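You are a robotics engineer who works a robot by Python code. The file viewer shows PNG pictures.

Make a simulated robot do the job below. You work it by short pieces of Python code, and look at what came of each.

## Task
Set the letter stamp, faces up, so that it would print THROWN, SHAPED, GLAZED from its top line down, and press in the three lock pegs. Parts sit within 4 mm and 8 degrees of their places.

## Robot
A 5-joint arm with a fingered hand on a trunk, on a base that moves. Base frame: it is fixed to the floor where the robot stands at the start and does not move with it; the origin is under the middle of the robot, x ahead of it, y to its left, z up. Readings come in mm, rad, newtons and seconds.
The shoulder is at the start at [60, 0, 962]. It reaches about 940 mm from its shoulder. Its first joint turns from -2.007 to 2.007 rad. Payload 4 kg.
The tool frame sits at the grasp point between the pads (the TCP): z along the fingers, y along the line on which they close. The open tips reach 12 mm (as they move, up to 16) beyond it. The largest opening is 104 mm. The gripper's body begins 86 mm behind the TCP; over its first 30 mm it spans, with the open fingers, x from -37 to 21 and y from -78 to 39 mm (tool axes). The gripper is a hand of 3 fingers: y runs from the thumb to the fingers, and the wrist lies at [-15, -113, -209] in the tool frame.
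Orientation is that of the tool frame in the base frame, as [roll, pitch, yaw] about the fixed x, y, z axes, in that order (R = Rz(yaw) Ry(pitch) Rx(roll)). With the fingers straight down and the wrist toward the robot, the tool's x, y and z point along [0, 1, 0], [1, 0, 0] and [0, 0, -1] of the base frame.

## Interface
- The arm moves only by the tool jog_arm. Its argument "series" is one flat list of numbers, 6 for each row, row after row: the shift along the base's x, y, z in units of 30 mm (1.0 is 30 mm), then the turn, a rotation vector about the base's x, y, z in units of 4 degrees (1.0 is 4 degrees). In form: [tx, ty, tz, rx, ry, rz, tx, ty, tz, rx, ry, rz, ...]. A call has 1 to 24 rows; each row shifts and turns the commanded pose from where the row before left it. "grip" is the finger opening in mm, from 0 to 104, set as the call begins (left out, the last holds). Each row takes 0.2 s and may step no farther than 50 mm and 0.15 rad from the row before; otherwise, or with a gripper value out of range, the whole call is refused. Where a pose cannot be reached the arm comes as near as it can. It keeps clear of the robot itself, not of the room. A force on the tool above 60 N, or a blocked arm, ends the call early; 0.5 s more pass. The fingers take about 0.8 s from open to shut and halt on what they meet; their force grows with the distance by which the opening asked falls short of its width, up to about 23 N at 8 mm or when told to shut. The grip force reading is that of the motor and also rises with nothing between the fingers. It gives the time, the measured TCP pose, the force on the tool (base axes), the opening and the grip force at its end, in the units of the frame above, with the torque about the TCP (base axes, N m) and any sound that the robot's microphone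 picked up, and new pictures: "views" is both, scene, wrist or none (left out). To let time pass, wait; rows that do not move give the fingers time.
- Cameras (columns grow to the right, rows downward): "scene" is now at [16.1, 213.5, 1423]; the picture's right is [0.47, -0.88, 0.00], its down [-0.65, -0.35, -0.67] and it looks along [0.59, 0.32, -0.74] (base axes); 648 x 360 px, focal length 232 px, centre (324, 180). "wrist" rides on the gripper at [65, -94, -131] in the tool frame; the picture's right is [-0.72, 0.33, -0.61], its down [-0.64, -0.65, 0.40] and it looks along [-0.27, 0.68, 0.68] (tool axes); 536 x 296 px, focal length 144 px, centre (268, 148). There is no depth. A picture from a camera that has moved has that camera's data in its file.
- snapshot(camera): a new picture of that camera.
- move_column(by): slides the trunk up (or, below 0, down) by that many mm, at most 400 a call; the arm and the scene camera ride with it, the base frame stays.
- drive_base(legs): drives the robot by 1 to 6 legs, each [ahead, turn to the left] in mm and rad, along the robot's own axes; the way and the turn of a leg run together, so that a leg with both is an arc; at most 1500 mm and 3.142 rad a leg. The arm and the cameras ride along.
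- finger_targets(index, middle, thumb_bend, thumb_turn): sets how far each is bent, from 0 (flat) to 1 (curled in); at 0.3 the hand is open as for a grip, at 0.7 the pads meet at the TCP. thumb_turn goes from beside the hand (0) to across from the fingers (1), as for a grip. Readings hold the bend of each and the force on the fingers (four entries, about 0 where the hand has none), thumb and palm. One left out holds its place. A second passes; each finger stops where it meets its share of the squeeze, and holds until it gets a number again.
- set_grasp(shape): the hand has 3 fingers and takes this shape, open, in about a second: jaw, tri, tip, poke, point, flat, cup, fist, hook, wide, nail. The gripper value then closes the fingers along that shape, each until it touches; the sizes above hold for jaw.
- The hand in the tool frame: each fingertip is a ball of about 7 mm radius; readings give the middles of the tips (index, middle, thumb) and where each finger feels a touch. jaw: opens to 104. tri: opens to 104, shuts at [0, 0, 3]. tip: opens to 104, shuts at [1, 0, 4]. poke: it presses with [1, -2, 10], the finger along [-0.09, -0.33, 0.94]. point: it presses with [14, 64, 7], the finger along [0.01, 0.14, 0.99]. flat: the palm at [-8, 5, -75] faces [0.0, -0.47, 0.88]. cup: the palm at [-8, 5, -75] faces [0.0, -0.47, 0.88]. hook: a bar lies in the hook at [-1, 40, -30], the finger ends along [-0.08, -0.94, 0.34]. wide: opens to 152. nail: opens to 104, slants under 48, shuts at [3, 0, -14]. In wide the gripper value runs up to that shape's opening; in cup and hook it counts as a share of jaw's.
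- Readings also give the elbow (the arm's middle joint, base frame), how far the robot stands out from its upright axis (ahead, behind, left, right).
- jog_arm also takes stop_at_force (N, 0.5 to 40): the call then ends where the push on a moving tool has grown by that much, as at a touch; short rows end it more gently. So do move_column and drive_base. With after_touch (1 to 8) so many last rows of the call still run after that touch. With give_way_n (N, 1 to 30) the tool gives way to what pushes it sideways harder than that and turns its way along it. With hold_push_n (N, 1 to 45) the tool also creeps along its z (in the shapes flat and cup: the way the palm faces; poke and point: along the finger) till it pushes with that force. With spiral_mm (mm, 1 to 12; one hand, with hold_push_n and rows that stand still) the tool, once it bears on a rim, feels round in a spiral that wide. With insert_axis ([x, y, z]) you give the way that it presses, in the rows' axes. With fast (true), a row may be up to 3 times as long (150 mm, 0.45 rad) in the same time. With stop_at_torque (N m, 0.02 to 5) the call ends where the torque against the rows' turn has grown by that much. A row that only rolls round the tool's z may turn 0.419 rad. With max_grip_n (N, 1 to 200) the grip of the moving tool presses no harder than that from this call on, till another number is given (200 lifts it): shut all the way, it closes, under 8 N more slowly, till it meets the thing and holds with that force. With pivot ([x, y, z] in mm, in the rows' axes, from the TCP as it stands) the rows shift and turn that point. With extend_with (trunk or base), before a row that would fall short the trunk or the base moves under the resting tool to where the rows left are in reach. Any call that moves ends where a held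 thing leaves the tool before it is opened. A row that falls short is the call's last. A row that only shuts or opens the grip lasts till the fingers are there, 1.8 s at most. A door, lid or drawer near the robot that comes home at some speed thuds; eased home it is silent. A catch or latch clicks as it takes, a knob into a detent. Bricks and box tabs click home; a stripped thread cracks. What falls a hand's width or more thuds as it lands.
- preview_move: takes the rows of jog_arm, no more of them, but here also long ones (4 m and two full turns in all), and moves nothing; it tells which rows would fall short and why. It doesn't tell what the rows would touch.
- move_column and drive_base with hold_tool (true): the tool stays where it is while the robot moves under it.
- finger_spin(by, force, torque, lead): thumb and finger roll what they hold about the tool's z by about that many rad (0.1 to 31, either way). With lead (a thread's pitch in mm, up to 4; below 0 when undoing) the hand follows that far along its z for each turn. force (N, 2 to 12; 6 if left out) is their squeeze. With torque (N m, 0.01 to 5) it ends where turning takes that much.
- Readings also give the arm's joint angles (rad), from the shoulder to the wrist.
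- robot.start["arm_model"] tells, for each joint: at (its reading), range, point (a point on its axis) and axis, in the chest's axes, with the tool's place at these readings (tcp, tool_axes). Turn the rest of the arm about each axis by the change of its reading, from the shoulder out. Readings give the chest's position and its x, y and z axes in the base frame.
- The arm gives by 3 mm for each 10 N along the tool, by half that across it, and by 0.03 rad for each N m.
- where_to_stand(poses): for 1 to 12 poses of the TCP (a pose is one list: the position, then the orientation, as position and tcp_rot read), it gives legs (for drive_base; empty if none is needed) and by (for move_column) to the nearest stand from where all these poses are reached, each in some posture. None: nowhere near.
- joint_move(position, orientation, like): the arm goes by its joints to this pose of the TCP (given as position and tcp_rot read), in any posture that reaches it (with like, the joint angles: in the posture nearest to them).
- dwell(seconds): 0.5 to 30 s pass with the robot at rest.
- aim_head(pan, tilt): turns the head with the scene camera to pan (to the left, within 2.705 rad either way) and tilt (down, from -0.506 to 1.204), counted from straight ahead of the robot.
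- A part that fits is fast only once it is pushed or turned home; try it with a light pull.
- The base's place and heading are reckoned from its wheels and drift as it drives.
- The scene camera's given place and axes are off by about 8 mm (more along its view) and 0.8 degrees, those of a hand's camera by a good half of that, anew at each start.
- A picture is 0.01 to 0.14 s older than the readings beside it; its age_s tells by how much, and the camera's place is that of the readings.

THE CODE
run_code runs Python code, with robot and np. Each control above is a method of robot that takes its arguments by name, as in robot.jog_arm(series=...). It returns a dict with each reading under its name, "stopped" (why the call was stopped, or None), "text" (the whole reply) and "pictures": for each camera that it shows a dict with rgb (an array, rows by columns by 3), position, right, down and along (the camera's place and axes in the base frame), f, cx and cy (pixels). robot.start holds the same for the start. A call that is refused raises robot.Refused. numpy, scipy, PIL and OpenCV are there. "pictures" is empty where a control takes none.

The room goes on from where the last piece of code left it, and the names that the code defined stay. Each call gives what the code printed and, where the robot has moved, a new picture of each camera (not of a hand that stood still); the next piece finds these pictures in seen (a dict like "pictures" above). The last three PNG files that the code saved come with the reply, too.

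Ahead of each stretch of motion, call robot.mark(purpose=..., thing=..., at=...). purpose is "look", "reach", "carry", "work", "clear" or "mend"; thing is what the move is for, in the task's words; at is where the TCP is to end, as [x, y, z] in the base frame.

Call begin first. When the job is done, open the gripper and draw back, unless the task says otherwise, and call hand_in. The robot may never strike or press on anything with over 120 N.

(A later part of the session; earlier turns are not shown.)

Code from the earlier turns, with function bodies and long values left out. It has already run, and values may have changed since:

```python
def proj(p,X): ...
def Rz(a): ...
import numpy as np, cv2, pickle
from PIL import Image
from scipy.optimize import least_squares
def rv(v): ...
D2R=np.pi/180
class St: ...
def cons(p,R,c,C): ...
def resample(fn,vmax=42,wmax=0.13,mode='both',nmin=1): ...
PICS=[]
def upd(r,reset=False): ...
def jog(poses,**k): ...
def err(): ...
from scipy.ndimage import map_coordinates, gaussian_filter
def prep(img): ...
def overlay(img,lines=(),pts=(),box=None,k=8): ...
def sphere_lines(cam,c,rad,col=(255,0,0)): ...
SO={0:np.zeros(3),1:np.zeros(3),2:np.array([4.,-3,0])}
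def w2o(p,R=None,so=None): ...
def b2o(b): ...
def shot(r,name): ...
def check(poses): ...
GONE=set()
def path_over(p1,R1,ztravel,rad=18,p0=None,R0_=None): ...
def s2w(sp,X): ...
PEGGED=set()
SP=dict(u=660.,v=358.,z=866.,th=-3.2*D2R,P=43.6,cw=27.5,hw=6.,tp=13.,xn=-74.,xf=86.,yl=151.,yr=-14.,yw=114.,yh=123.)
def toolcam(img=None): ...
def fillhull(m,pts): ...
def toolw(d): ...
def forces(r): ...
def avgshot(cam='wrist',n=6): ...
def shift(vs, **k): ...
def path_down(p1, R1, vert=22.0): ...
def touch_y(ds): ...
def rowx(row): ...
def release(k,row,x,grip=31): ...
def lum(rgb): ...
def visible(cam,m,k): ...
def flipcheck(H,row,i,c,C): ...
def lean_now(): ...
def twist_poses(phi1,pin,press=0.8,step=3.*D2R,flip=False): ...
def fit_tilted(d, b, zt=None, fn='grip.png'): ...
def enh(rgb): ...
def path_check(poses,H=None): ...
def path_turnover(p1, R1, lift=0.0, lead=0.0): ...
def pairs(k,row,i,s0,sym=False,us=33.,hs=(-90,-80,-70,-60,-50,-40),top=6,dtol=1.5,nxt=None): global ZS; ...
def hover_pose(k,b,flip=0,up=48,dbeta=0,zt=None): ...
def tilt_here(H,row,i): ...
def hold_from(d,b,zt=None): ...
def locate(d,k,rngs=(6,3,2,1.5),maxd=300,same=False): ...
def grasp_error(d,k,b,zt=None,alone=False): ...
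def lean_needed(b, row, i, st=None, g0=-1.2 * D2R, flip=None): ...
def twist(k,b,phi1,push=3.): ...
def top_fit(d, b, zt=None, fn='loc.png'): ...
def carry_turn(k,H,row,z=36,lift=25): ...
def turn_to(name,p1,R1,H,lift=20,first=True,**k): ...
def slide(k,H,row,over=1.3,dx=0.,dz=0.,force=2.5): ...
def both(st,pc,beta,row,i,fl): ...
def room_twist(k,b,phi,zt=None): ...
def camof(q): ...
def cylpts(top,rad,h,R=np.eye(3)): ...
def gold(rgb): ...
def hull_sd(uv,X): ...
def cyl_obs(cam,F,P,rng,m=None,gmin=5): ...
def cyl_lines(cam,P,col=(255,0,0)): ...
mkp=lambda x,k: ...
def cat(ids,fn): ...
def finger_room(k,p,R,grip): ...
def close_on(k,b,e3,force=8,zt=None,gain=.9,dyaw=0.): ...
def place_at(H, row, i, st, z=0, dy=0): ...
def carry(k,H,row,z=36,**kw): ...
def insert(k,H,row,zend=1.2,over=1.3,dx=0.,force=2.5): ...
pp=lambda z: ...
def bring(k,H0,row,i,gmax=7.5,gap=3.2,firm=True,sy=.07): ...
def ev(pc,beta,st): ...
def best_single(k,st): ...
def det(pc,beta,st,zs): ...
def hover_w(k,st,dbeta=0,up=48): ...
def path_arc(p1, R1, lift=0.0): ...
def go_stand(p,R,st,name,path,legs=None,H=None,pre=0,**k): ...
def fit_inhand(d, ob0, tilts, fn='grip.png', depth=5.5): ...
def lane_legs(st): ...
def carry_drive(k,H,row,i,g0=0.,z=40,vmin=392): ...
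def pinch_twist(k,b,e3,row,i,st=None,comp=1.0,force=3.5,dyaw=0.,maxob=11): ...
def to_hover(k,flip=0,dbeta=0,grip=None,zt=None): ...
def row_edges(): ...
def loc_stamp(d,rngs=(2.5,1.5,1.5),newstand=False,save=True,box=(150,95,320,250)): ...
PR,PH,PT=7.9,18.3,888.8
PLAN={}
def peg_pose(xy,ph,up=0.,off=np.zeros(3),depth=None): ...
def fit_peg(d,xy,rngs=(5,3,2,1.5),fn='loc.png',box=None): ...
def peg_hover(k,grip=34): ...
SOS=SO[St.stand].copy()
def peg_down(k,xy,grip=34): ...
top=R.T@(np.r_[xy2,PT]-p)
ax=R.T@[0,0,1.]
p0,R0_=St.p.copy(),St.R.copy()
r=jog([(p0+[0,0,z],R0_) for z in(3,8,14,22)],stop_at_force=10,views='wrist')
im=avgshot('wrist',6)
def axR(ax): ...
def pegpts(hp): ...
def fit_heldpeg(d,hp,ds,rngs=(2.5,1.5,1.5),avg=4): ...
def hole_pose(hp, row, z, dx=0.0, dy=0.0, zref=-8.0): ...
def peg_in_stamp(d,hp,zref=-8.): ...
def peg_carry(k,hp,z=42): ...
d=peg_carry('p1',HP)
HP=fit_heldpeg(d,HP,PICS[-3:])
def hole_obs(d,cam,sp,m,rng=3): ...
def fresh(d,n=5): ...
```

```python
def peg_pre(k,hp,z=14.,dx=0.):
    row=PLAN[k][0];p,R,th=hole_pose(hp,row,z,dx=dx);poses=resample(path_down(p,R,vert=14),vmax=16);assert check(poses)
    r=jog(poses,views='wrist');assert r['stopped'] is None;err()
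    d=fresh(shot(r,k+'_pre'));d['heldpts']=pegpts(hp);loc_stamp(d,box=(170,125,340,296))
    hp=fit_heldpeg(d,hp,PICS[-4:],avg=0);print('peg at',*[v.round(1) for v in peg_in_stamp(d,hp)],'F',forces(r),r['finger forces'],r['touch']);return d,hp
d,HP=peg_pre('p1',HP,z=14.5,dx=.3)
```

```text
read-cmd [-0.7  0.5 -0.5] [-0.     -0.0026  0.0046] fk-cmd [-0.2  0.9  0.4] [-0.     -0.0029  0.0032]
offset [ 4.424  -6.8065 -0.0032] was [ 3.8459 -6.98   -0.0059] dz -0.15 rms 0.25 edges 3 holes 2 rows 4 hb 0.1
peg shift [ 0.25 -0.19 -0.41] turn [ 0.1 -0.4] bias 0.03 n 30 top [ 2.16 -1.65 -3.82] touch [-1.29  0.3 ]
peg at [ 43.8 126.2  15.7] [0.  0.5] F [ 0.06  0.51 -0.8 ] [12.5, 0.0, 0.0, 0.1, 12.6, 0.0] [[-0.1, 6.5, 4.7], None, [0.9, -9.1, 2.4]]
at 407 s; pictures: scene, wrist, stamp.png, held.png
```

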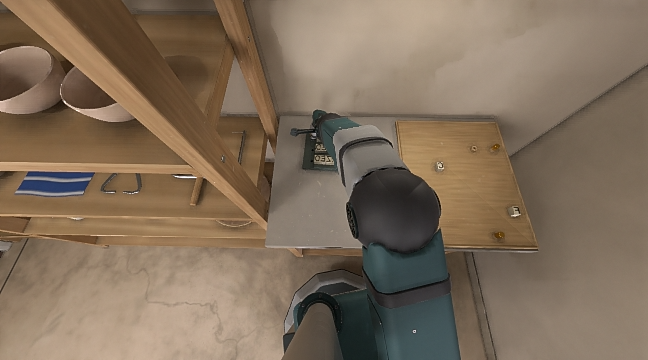

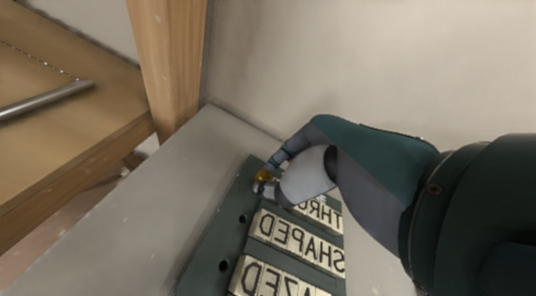

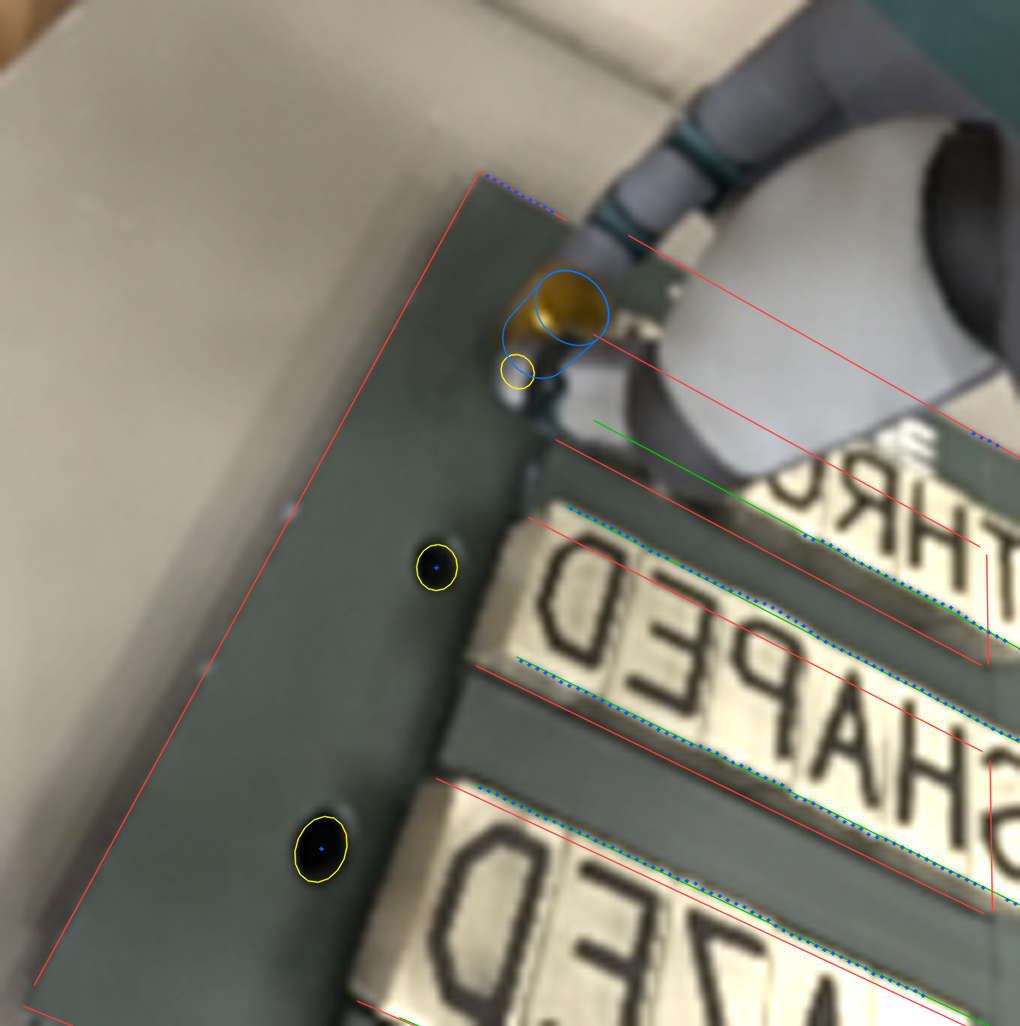

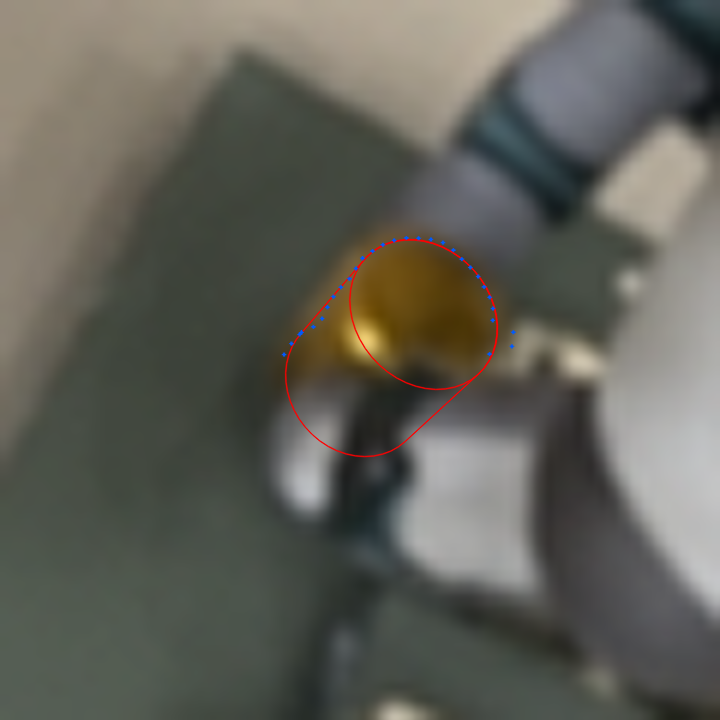

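```python
def say(r): return [l for l in r['text'].split('\n') if any(w in l for w in('sound','click','heard','spiral','sank','went','snap','stop','short','push'))]
def peg_in(k,hp,dx=.3,dy=0.,force=4.):
    d=PICS[-1];row=PLAN[k][0];x,_=peg_in_stamp(d,hp)
    robot.mark(purpose='work',thing='lock peg',at=hole_pose(hp,row,0)[0].round().tolist())
    zs=[x[2]-1.5,x[2]-3.5]+list(np.arange(x[2]-6.5,-1.5,-3.))
    r=jog([hole_pose(hp,row,z,dx,dy)[:2] for z in zs],stop_at_force=force,views='wrist')
    return peg_look(k,hp,r,'_in')
def peg_look(k,hp,r,name):
    d=fresh(shot(r,k+name),3);d['heldpts']=pegpts(hp);loc_stamp(d,box=(170,125,340,296));x,a=peg_in_stamp(d,hp)
    print('peg at',x.round(1),a.round(1),'F',forces(r),'M',r['moment'],r['finger forces'],r.get('touch'),say(r));return d,x
d,x=peg_in('p1',HP)
HP2=fit_heldpeg(d,HP,PICS[-1:],avg=0)
```

```text
!! stopped in row 6: the force on the tool changed by as much as was asked; the commanded pose now lies on the row's line, as far along as the tool got ["stopped in row 6: the force on the tool changed by as much as was asked; the commanded pose now lies on the row's line, as far along as the tool got"]
offset [ 3.8078 -7.122  -0.0041] was [ 4.424  -6.8065 -0.0032] dz -0.41 rms 0.24 edges 2 holes 2 rows 4 hb 0.08
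peg at [ 44.6 124.1   5.6] [-0.1 -0.2] F [ 0.57  0.12 -1.6 ] M [0.06, -0.01, 0.04] [13.4, 0.1, 0.0, 0.0, 12.4, 0.0] [[-0.2, 7.0, 5.0], None, [1.2, -9.2, 2.8]] ["stopped in row 6: the force on the tool changed by as much as was asked; the commanded pose now lies on the row's line, as far along as the tool got"]
peg shift [ 0.26  0.11 -0.04] turn [-0.   0.1] bias -0.08 n 30 top [ 2.42 -1.54 -3.86] touch [-1.1   0.49]
at 409 s; pictures: scene, wrist, stamp.png, held.png
```

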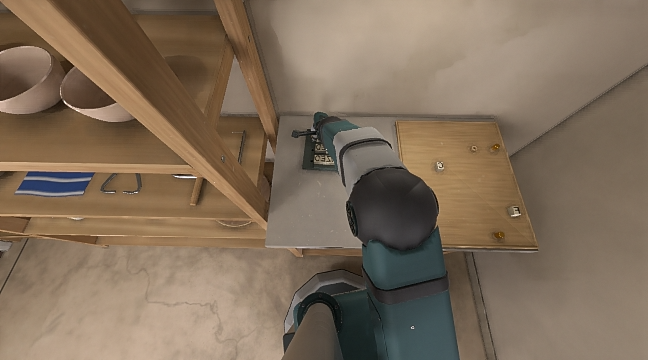

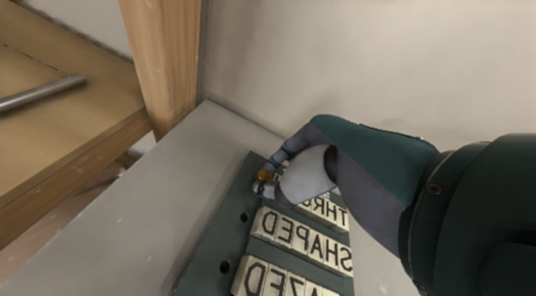

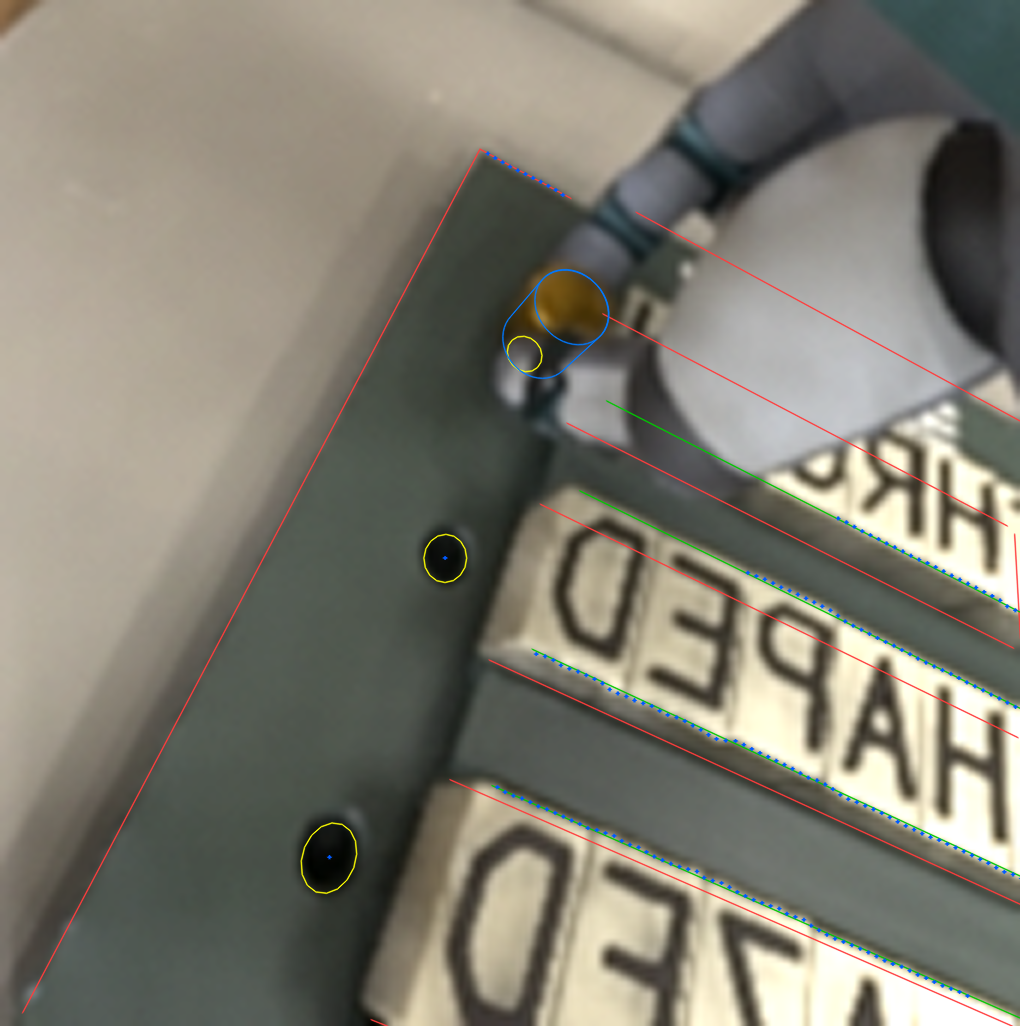

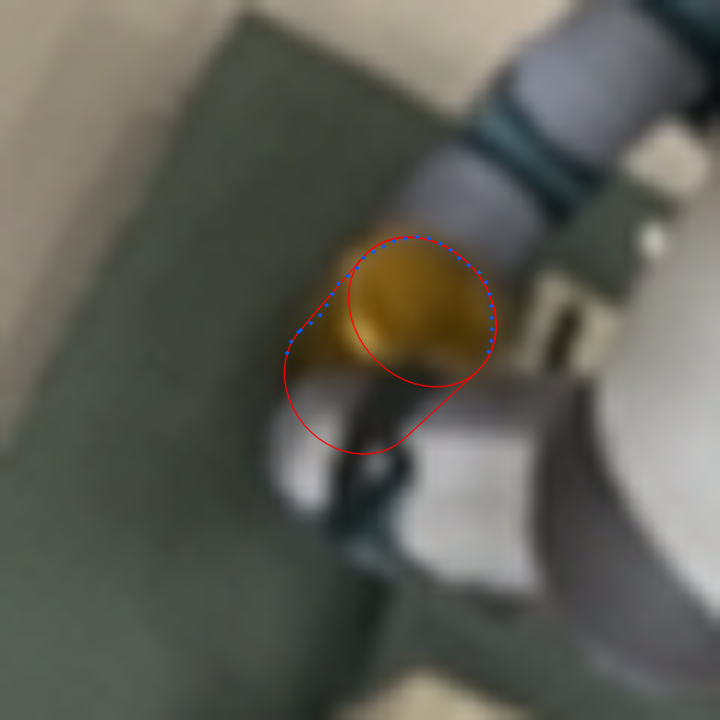

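```python
import inspect
from PIL import Image
r0=robot.snapshot(camera='wrist')
im=r0['pictures']['wrist']['rgb']
Image.fromarray(im).resize((536*2,296*2),Image.LANCZOS).save('w.png')
Image.fromarray(im[110:260,190:370]).resize((180*6,150*6),Image.LANCZOS).save('wz.png')
print(r0['text'])
print(St.p,St.R,HP)
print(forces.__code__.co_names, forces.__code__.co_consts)
```

```text
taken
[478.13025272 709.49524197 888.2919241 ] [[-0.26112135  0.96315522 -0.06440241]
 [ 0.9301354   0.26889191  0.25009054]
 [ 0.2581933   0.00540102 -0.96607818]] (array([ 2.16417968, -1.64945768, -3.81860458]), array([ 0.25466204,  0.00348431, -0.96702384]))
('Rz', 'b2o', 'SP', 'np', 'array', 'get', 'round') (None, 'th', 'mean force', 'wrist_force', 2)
at 409 s; pictures: w.png, wz.png
```

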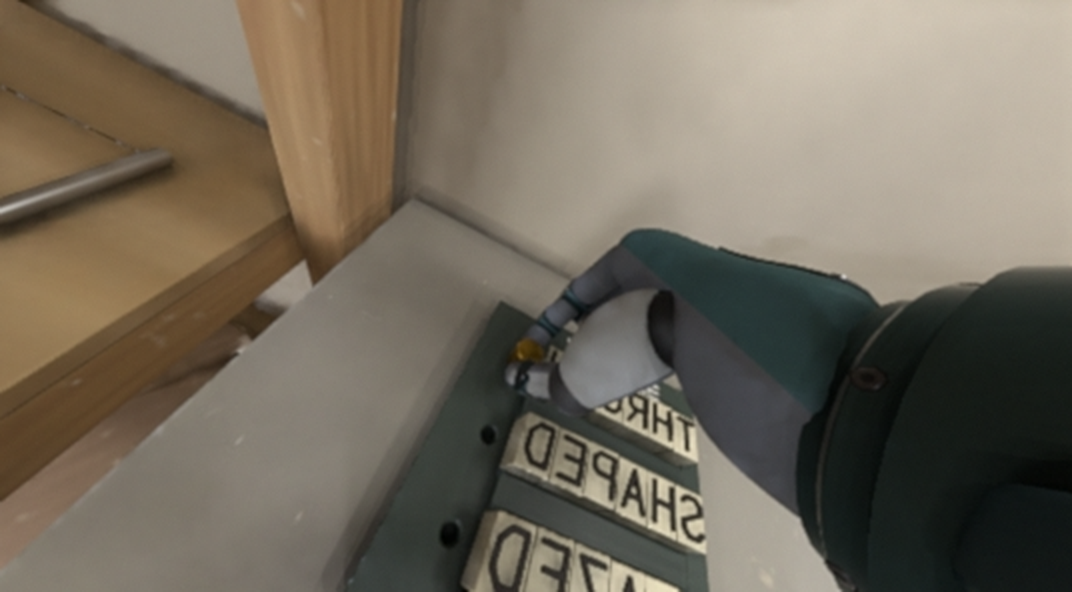

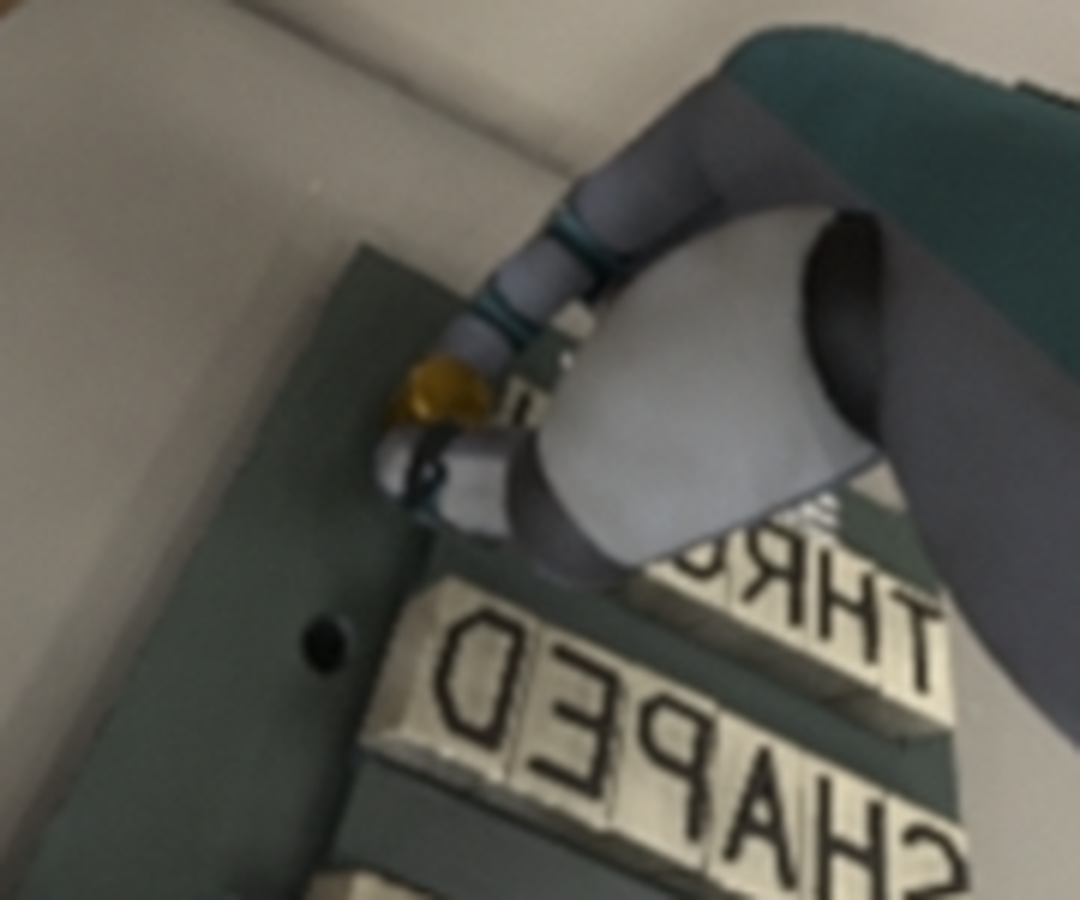

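```python
z0=St.p[2]
r=jog([(St.p.copy(),St.R.copy())]*4,hold_push_n=15,spiral_mm=2,insert_axis=[0,0,-1],views='wrist')
print(r['text'])
print('dz',r['position'][2]-z0)
d,x=peg_look('p1',HP,r,'_press')
```

```text
time_s: 425.7
position: [478.3, 709.8, 885.7]
tcp_rot: [3.137, -0.259, 1.843]
wrist_force: [-1.2, -0.1, 6.2]
mean force: [0.76, 0.12, 4.53]
moment: [0.0, 0.06, 0.02]
width: 9.7
finger_force: 14.5
shape: tip
bend: [0.66, 1.0, 0.65, 1.0]
finger forces: [13.4, 0.0, 0.0, 0.0, 15.2, 0.0]
fingertips: [[1.5, 10.9, 4.1], [-7.5, -2.3, -59.0], [-0.8, -15.2, 2.4]]
touch: [[-0.2, 7.4, 3.7], -, [1.0, -9.7, 2.5]]
joint angles: [-1.607, 0.96, 0.0, 1.407, 0.0, 0.082, 0.415]
elbow: [158.3, 457.7, 1308.8]
joints allow a turn about the tool's z of: [0.0, 0.0]
the tool went since the first touch: [0.5, 0.5, -1.4]
trunk travel left (down, up): [-658.0, 332.0]
robot x, y, heading: [-120.1, 342.4, -1.006]
stands out: [286.0, 286.0, 740.0, 326.0]
chest position: [-120.2, 338.8, 1145.8]
chest axes: [[0.5342, -0.8454, 0.0], [0.8454, 0.5342, 0.0005], [-0.0004, -0.0003, 1.0]]
head pan, tilt: [1.4, 1.15]
dz -2.591924102952703
offset [ 4.6652 -6.7717 -0.0045] was [ 3.8078 -7.122  -0.0041] dz -0.22 rms 0.26 edges 2 holes 2 rows 4 hb 0.09
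peg at [ 45.1 124.4   3. ] [-0.1 -0.2] F [ 0.76 -0.13  4.53] M [0.0, 0.06, 0.02] [13.4, 0.0, 0.0, 0.0, 15.2, 0.0] [[-0.2, 7.4, 3.7], None, [1.0, -9.7, 2.5]] ['the tool went since the first touch: [0.5, 0.5, -1.4]']
at 426 s; pictures: scene, wrist, stamp.png
```

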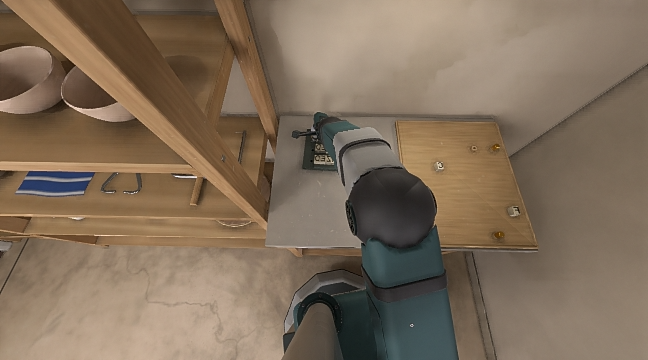

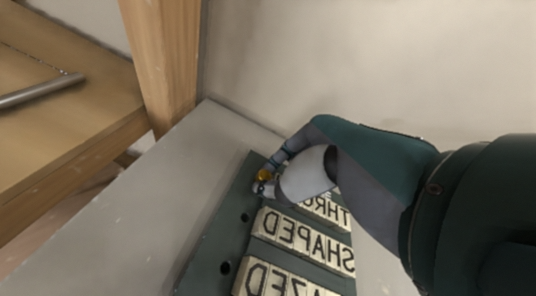

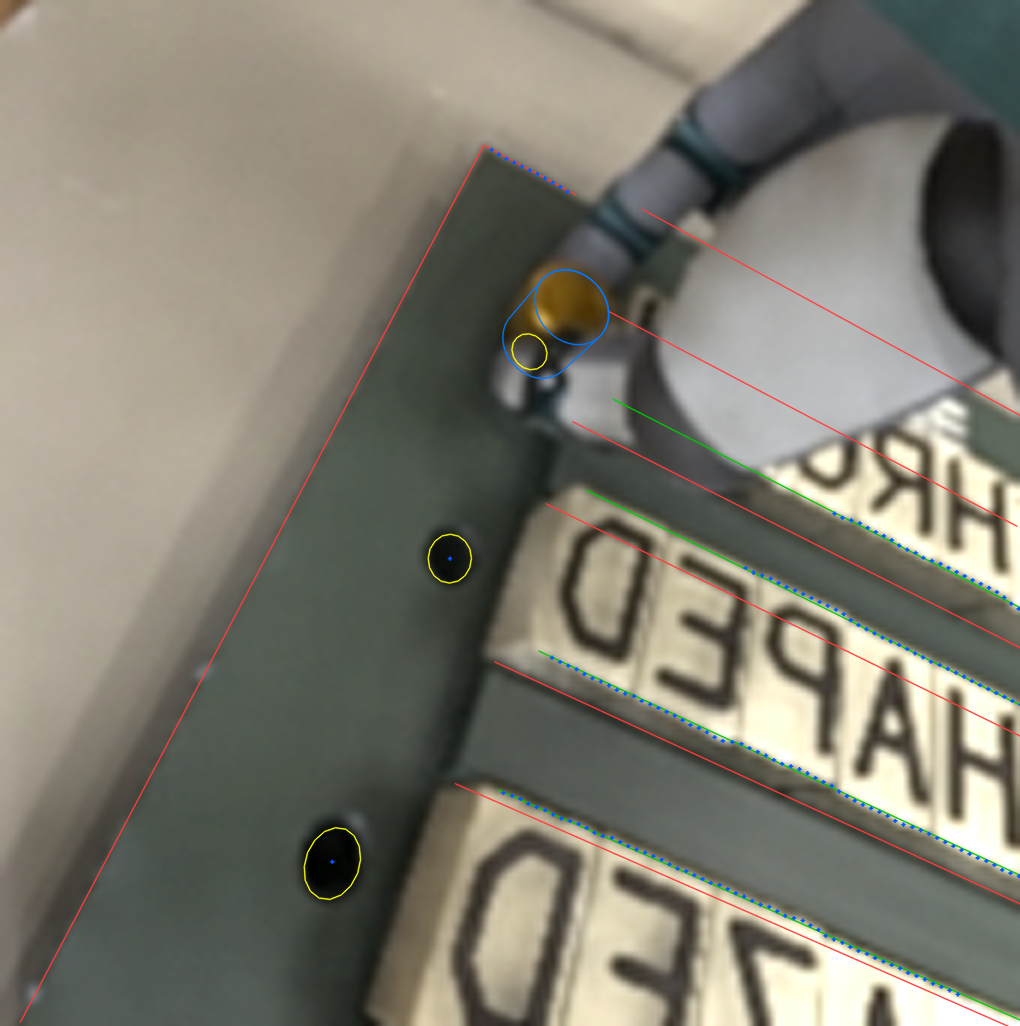

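```python
print(HP)
HPn=fit_heldpeg(d,HP,PICS[-1:],rngs=(3,2,1.5),avg=6)
print(HPn, peg_in_stamp(d,HPn))
im=avgshot('wrist',8)
Image.fromarray(np.clip(im[155:215,235:295]*1.8,0,255).astype(np.uint8)).resize((900,900),Image.BICUBIC).save('wz.png')
for q in PICS[-6:]:
    print(q.get('name'),q['r']['position'],q['r']['fingertips'][0],q['r']['fingertips'][2],q['r']['touch'],q['r']['wrist_force'],q['r']['width'])
```

```text
(array([ 2.16417968, -1.64945768, -3.81860458]), array([ 0.25466204,  0.00348431, -0.96702384]))
peg shift [ 0.22  0.28 -0.38] turn [ 0.2 -0.5] bias -0.08 n 33 top [ 2.43 -1.35 -4.18] touch [-1.15  0.49]
(array([ 2.43151518, -1.34857604, -4.18370144]), array([ 0.26284468,  0.00727079, -0.96481076])) (array([ 45.25770722, 124.31195811,   3.40424867]), array([0.1424599, 0.2921217]))
p1_grip [658.9, 169.9, 885.7] [1.5, 10.9, 4.1] [0.1, -14.8, 3.4] [[0.5, 7.5, 3.9], None, [1.3, -9.2, 2.4]] [0.2, 0.7, 0.2] 11.9
p1_lift [659.4, 170.6, 905.2] [1.5, 10.9, 4.1] [0.1, -14.8, 3.4] [[-0.4, 6.8, 3.6], None, [0.9, -10.1, 2.7]] [0.0, -0.9, -0.5] 11.8
p1_above [475.5, 708.5, 925.2] [1.5, 10.9, 4.1] [0.1, -14.8, 3.4] [[0.5, 6.9, 4.1], None, [1.8, -9.6, 2.9]] [0.8, 0.5, -0.1] 11.8
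p1_pre [476.0, 710.5, 897.3] [1.5, 10.9, 4.1] [1.2, -14.4, 3.4] [[-0.1, 6.5, 4.7], None, [0.9, -9.1, 2.4]] [-0.1, 0.5, -0.8] 11.8
p1_in [478.0, 709.1, 888.0] [1.5, 10.9, 4.1] [1.2, -14.4, 3.4] [[-0.2, 7.0, 5.0], None, [1.2, -9.2, 2.8]] [0.5, 0.3, -1.6] 11.6
p1_press [478.3, 709.8, 885.7] [1.5, 10.9, 4.1] [-0.8, -15.2, 2.4] [[-0.2, 7.4, 3.7], None, [1.0, -9.7, 2.5]] [-1.2, -0.1, 6.2] 9.7
at 426 s; pictures: held.png, wz.png
```

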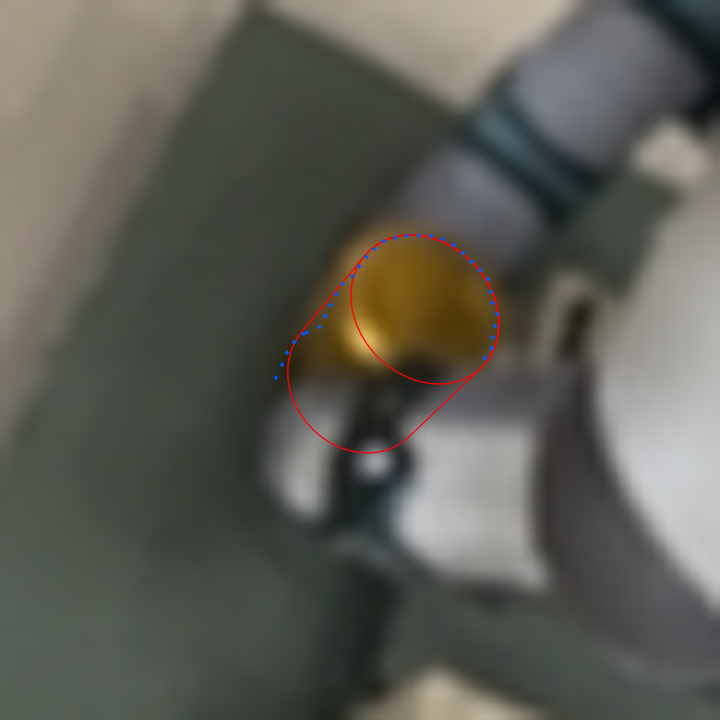

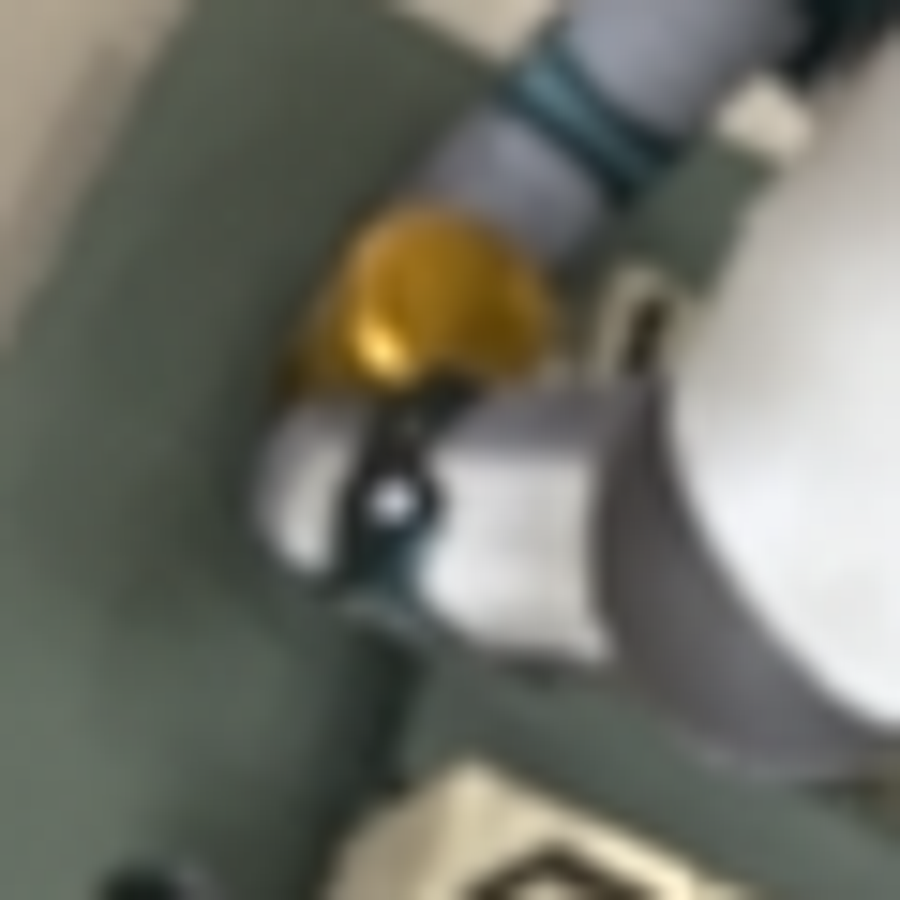

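```python
HP=HPn
z0=r['position'][2]
r=jog([(St.p.copy(),St.R.copy())]*6,hold_push_n=20,insert_axis=[0,0,-1],views='wrist')
print(r['text'])
print('dz',r['position'][2]-z0)
d,x=peg_look('p1',HP,r,'_press2')
HPn=fit_heldpeg(d,HP,PICS[-1:],rngs=(3,2,1.5),avg=6)
print(HPn, peg_in_stamp(d,HPn))
```

```text
time_s: 427.1
position: [478.8, 709.8, 879.2]
tcp_rot: [3.13, -0.264, 1.846]
wrist_force: [-1.8, -2.7, 18.5]
mean force: [-2.14, -2.21, 13.55]
moment: [0.0, 0.07, 0.03]
width: 10.3
finger_force: 14.1
shape: tip
bend: [0.67, 1.0, 0.65, 1.0]
finger forces: [15.0, 0.0, 0.0, 0.0, 18.5, 0.0]
fingertips: [[1.5, 10.9, 4.1], [-7.5, -2.3, -59.0], [1.1, -14.9, 3.3]]
touch: [[1.2, 7.3, 4.4], -, [1.3, -9.8, 2.8]]
joint angles: [-1.607, 0.974, 0.0, 1.401, 0.0, 0.066, 0.415]
elbow: [161.1, 457.1, 1306.5]
joints allow a turn about the tool's z of: [0.0, 0.0]
trunk travel left (down, up): [-658.0, 332.0]
robot x, y, heading: [-120.1, 342.4, -1.006]
stands out: [286.0, 286.0, 740.0, 326.0]
chest position: [-120.1, 337.5, 1146.1]
chest axes: [[0.534, -0.8455, -0.0001], [0.8455, 0.534, 0.0018], [-0.0015, -0.001, 1.0]]
head pan, tilt: [1.4, 1.15]
heard: snap
dz -6.5
offset [ 3.3442 -6.8327 -0.0047] was [ 4.6652 -6.7717 -0.0045] dz -0.37 rms 0.24 edges 2 holes 2 rows 4 hb 0.07
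peg at [ 45.7 124.   -2.2] [-0.3  0.1] F [-2.73 -1.41 13.55] M [0.0, 0.07, 0.03] [15.0, 0.0, 0.0, 0.0, 18.5, 0.0] [[1.2, 7.3, 4.4], None, [1.3, -9.8, 2.8]] ['heard: snap']
peg shift [-0.06  0.18 -0.76] turn [0.  0.1] bias 0.0 n 29 top [ 2.37 -1.16 -4.95] touch [-1.25  0.49]
(array([ 2.36851238, -1.16425171, -4.94893036]), array([ 0.26180511,  0.00794981, -0.96508802])) (array([ 45.8059304 , 123.79008479,  -1.44493123]), array([-0.23865623,  0.04869624]))
at 427 s; pictures: scene, wrist, stamp.png, held.png
```

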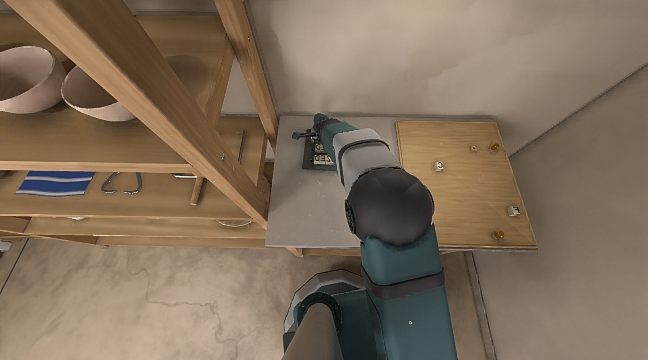

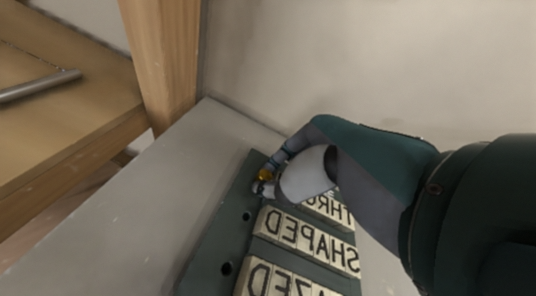

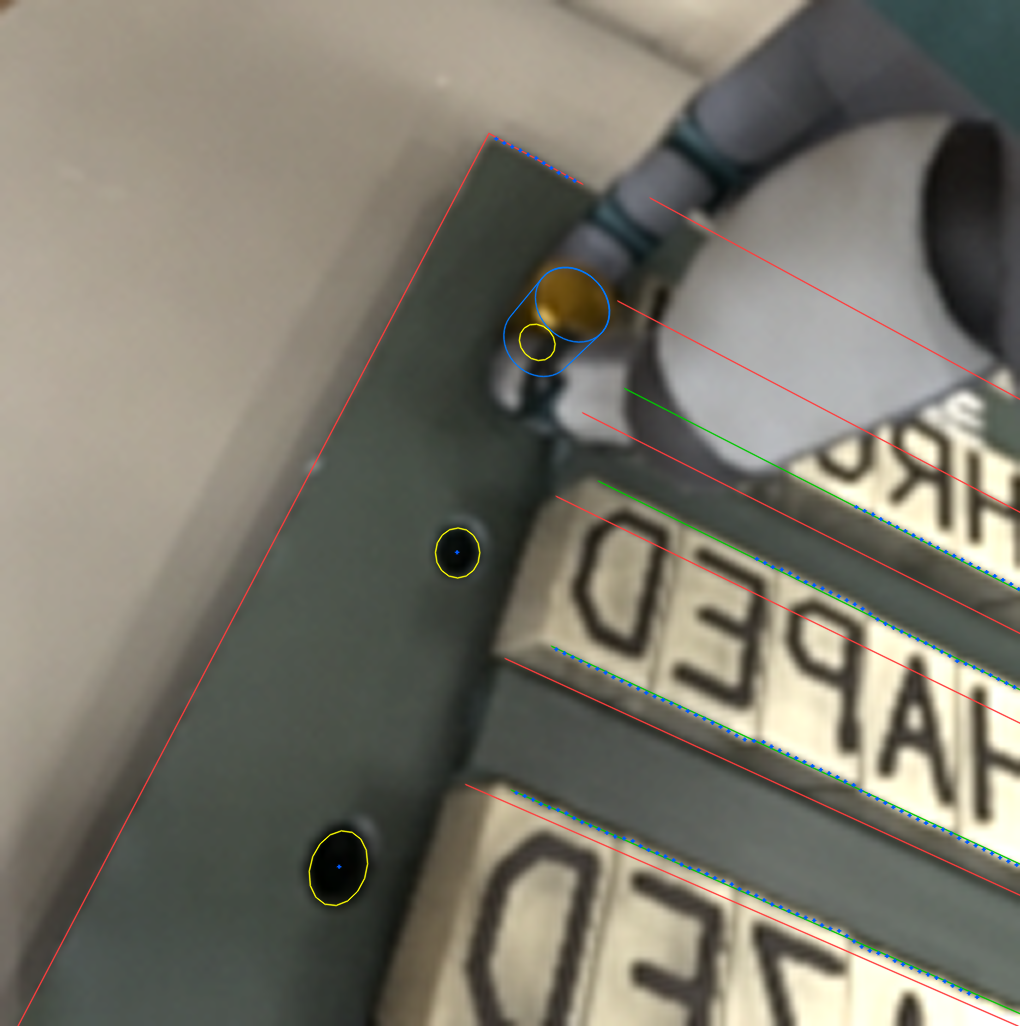

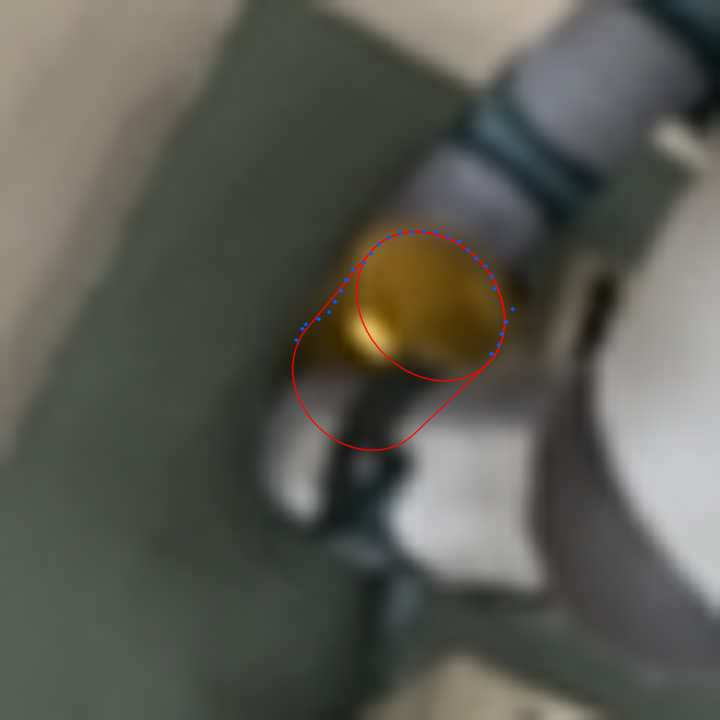

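```python
print('cmd',St.p.round(1),'meas',r['position'])
HP=HPn
zs=r['position'][2]
r=upd(robot.jog_arm(series=[0,0,3/30,0,0,0, 0,0,3/30,0,0,0, 0,0,1.5/30,0,0,0]+[0]*12,views='wrist'))
print(r['position'],r['wrist_force'],r.get('mean force'),r['finger forces'],say(r),'cmd',St.p.round(1))
d,x=peg_look('p1',HP,r,'_pull')
HPn=fit_heldpeg(d,HP,PICS[-1:],rngs=(3,2,1.5),avg=6)
print(HPn, peg_in_stamp(d,HPn))
```

```text
cmd [479.2 709.6 880. ] meas [478.8, 709.8, 879.2]
[477.8, 709.2, 880.3] [-1.0, -1.4, 7.2] [-0.49, -0.75, 6.75] [14.4, 0.1, 0.0, 0.0, 15.6, 0.0] [] cmd [479.2 709.6 880. ]
offset [ 3.3414 -7.7108 -0.0047] was [ 3.3442 -6.8327 -0.0047] dz -0.1 rms 0.29 edges 2 holes 2 rows 4 hb 0.1
peg at [ 45.8 123.5  -0.7] [0.  0.2] F [-0.7  -0.55  6.75] M [0.01, 0.04, -0.02] [14.4, 0.1, 0.0, 0.0, 15.6, 0.0] [[0.9, 7.8, 4.5], None, [0.7, -9.4, 1.9]] []
peg shift [ 0.16 -0.38  0.34] turn [0.1 0. ] bias -0.04 n 31 top [ 2.52 -1.54 -4.61] touch [-0.8   0.49]
(array([ 2.52450002, -1.53732214, -4.60931126]), array([ 0.26100944,  0.00937068, -0.96529077])) (array([ 45.43094792, 123.78867754,  -1.03832539]), array([0.08865868, 0.13073107]))
at 428 s; pictures: scene, wrist, stamp.png, held.png
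```

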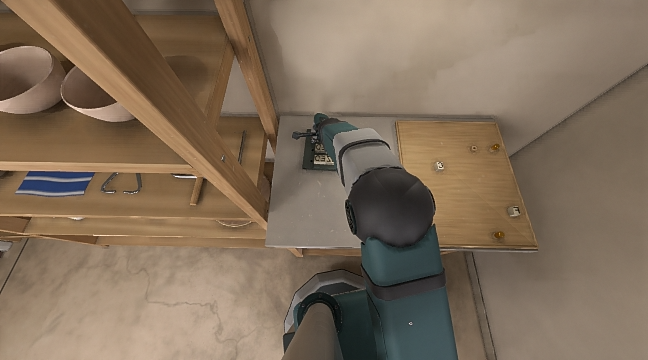

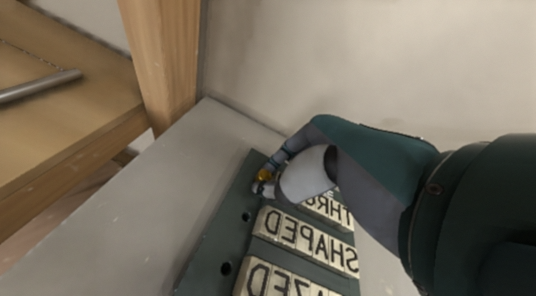

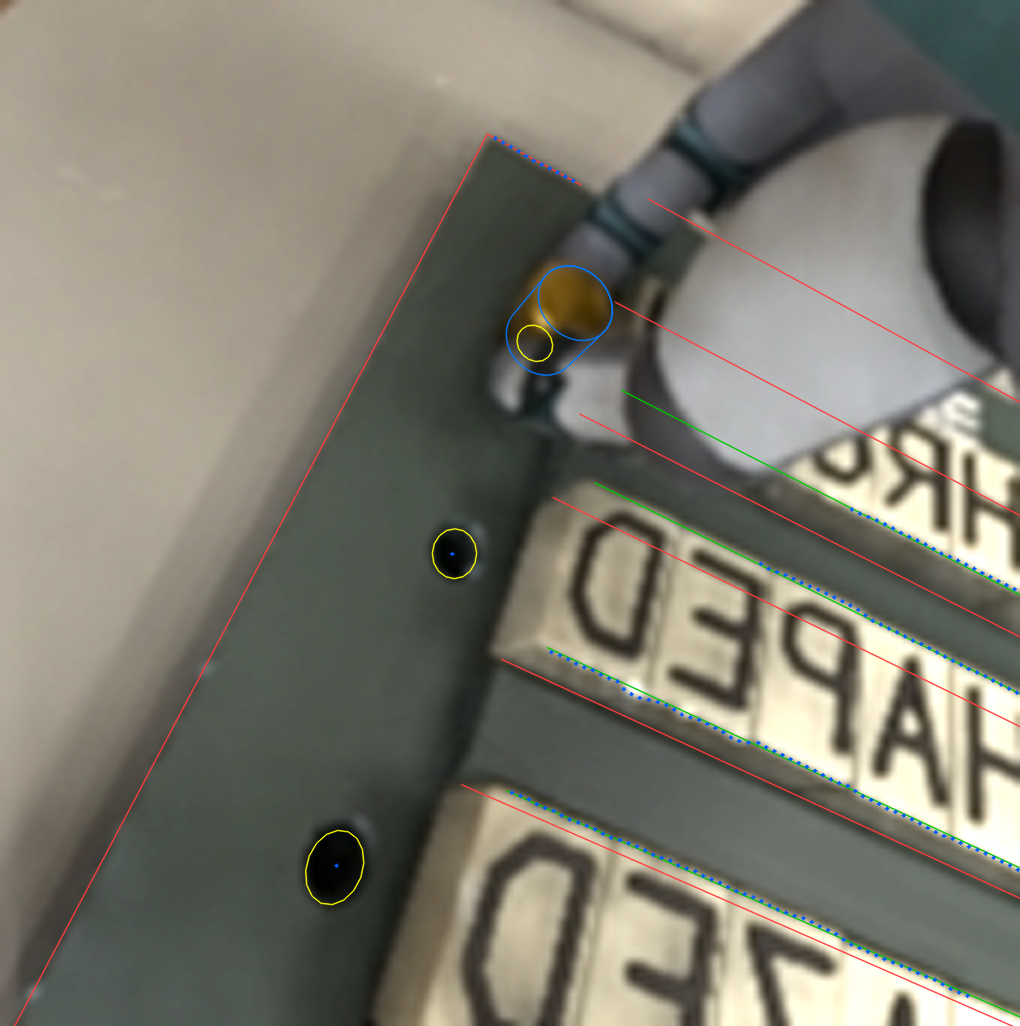

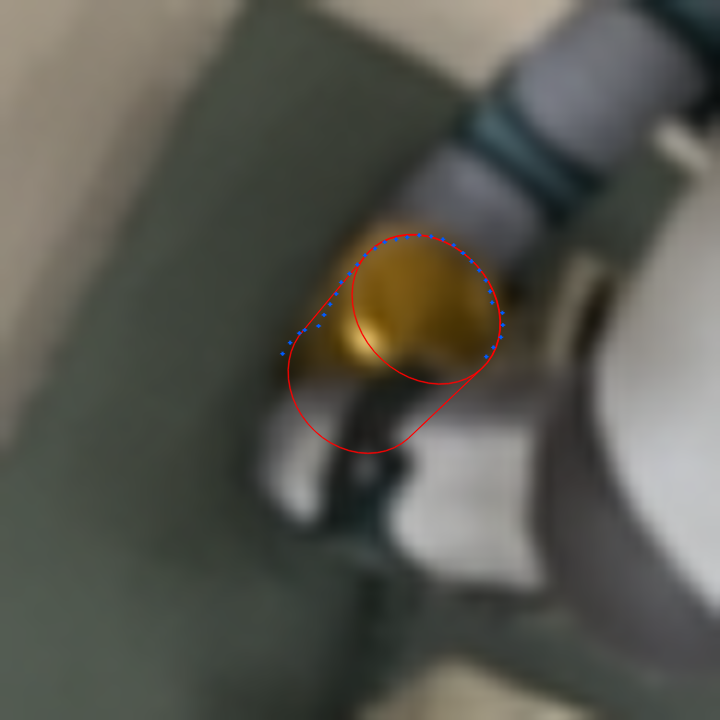

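```python
import dis
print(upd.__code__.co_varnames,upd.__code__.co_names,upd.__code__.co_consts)
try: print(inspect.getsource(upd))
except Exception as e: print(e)
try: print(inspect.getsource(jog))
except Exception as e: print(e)
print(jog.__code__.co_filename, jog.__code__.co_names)
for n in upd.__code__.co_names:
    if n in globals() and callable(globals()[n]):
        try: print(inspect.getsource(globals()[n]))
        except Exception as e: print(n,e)
print(robot.preview_move(series=[0]*6)['text'])
```

```text
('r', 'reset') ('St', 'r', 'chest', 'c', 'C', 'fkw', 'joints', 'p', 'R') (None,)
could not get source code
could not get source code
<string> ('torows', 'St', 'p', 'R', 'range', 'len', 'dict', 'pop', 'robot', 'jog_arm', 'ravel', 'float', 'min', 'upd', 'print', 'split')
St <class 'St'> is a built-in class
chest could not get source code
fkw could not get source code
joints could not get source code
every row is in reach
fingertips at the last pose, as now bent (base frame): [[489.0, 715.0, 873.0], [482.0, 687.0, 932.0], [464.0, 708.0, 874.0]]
at 428 s; pictures: scene, wrist
```

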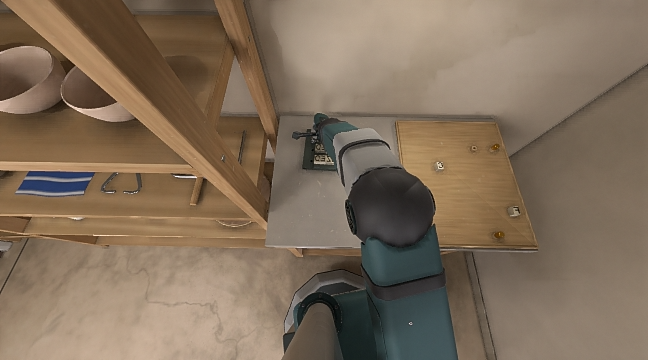

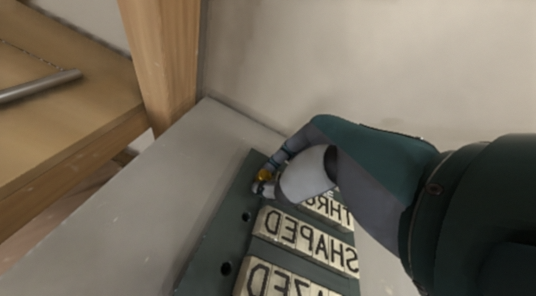

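```python
import re,json
def cmd_pose(n=5):
    # the commanded pose, from the preview's fingertips (nothing moves)
    T=[]
    for i in range(n):
        s=(i-(n-1)/2)/n
        t=robot.preview_move(series=[s/30]*3+[0,0,0])['text']
        T.append(np.array(json.loads(re.search(r'base frame\): (\[\[.*\]\])',t).group(1)))-s)
    T=np.mean(T,0);L=np.array(St.r['fingertips'])
    A=L-L.mean(0);B=T-T.mean(0);U,_,Vt=np.linalg.svd(B.T@A);R=U@np.diag([1,1,np.linalg.det(U@Vt)])@Vt
    return (T-L@R.T)[[0,2]].mean(0),R
pc,Rc=cmd_pose()
from scipy.spatial.transform import Rotation as Rot_
print(pc.round(2),Rot_.from_matrix(Rc@St.R.T).as_rotvec().round(4))
St.p=pc
r=shift([[0,0,3.3],[0,0,3.3],[0,0,0],[0,0,0]],views='wrist')
print(r['position'],r['wrist_force'],r.get('mean force'),r['finger forces'],say(r),'cmd',St.p.round(1))
d,x=peg_look('p1',HP,r,'_pull')
HPn=fit_heldpeg(d,HP,PICS[-1:],rngs=(3,2,1.5),avg=6)
print(HPn, peg_in_stamp(d,HPn))
```

```text
[478.87 709.75 876.85] [ 0.0015  0.0006 -0.0187]
[478.7, 709.2, 881.4] [-1.3, 1.8, -4.3] [-1.17, 2.12, -4.12] [12.3, 0.1, 0.1, 0.0, 13.1, 0.0] [] cmd [478.9 709.8 883.4]
offset [ 4.3446 -7.3088 -0.0041] was [ 3.3414 -7.7108 -0.0047] dz -0.45 rms 0.25 edges 2 holes 2 rows 4 hb 0.13
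peg at [ 45.6 123.4   0.6] [0.3 0.3] F [-0.43  2.38 -4.12] M [0.0, 0.0, 0.02] [12.3, 0.1, 0.1, 0.0, 13.1, 0.0] [[0.9, 7.5, 3.9], None, [2.1, -9.6, 2.8]] []
peg shift [ 0.54 -0.88  0.85] turn [0.1 0.5] bias -0.11 n 31 top [ 2.85 -2.03 -4.11] touch [-1.05  0.49]
(array([ 2.85340278, -2.03340066, -4.10831186]), array([ 0.25280993,  0.00919827, -0.96747224])) (array([ 44.79570694, 124.32657293,  -0.08891324]), array([ 0.3100121 , -0.25033771]))
at 429 s; pictures: scene, wrist, stamp.png, held.png
```

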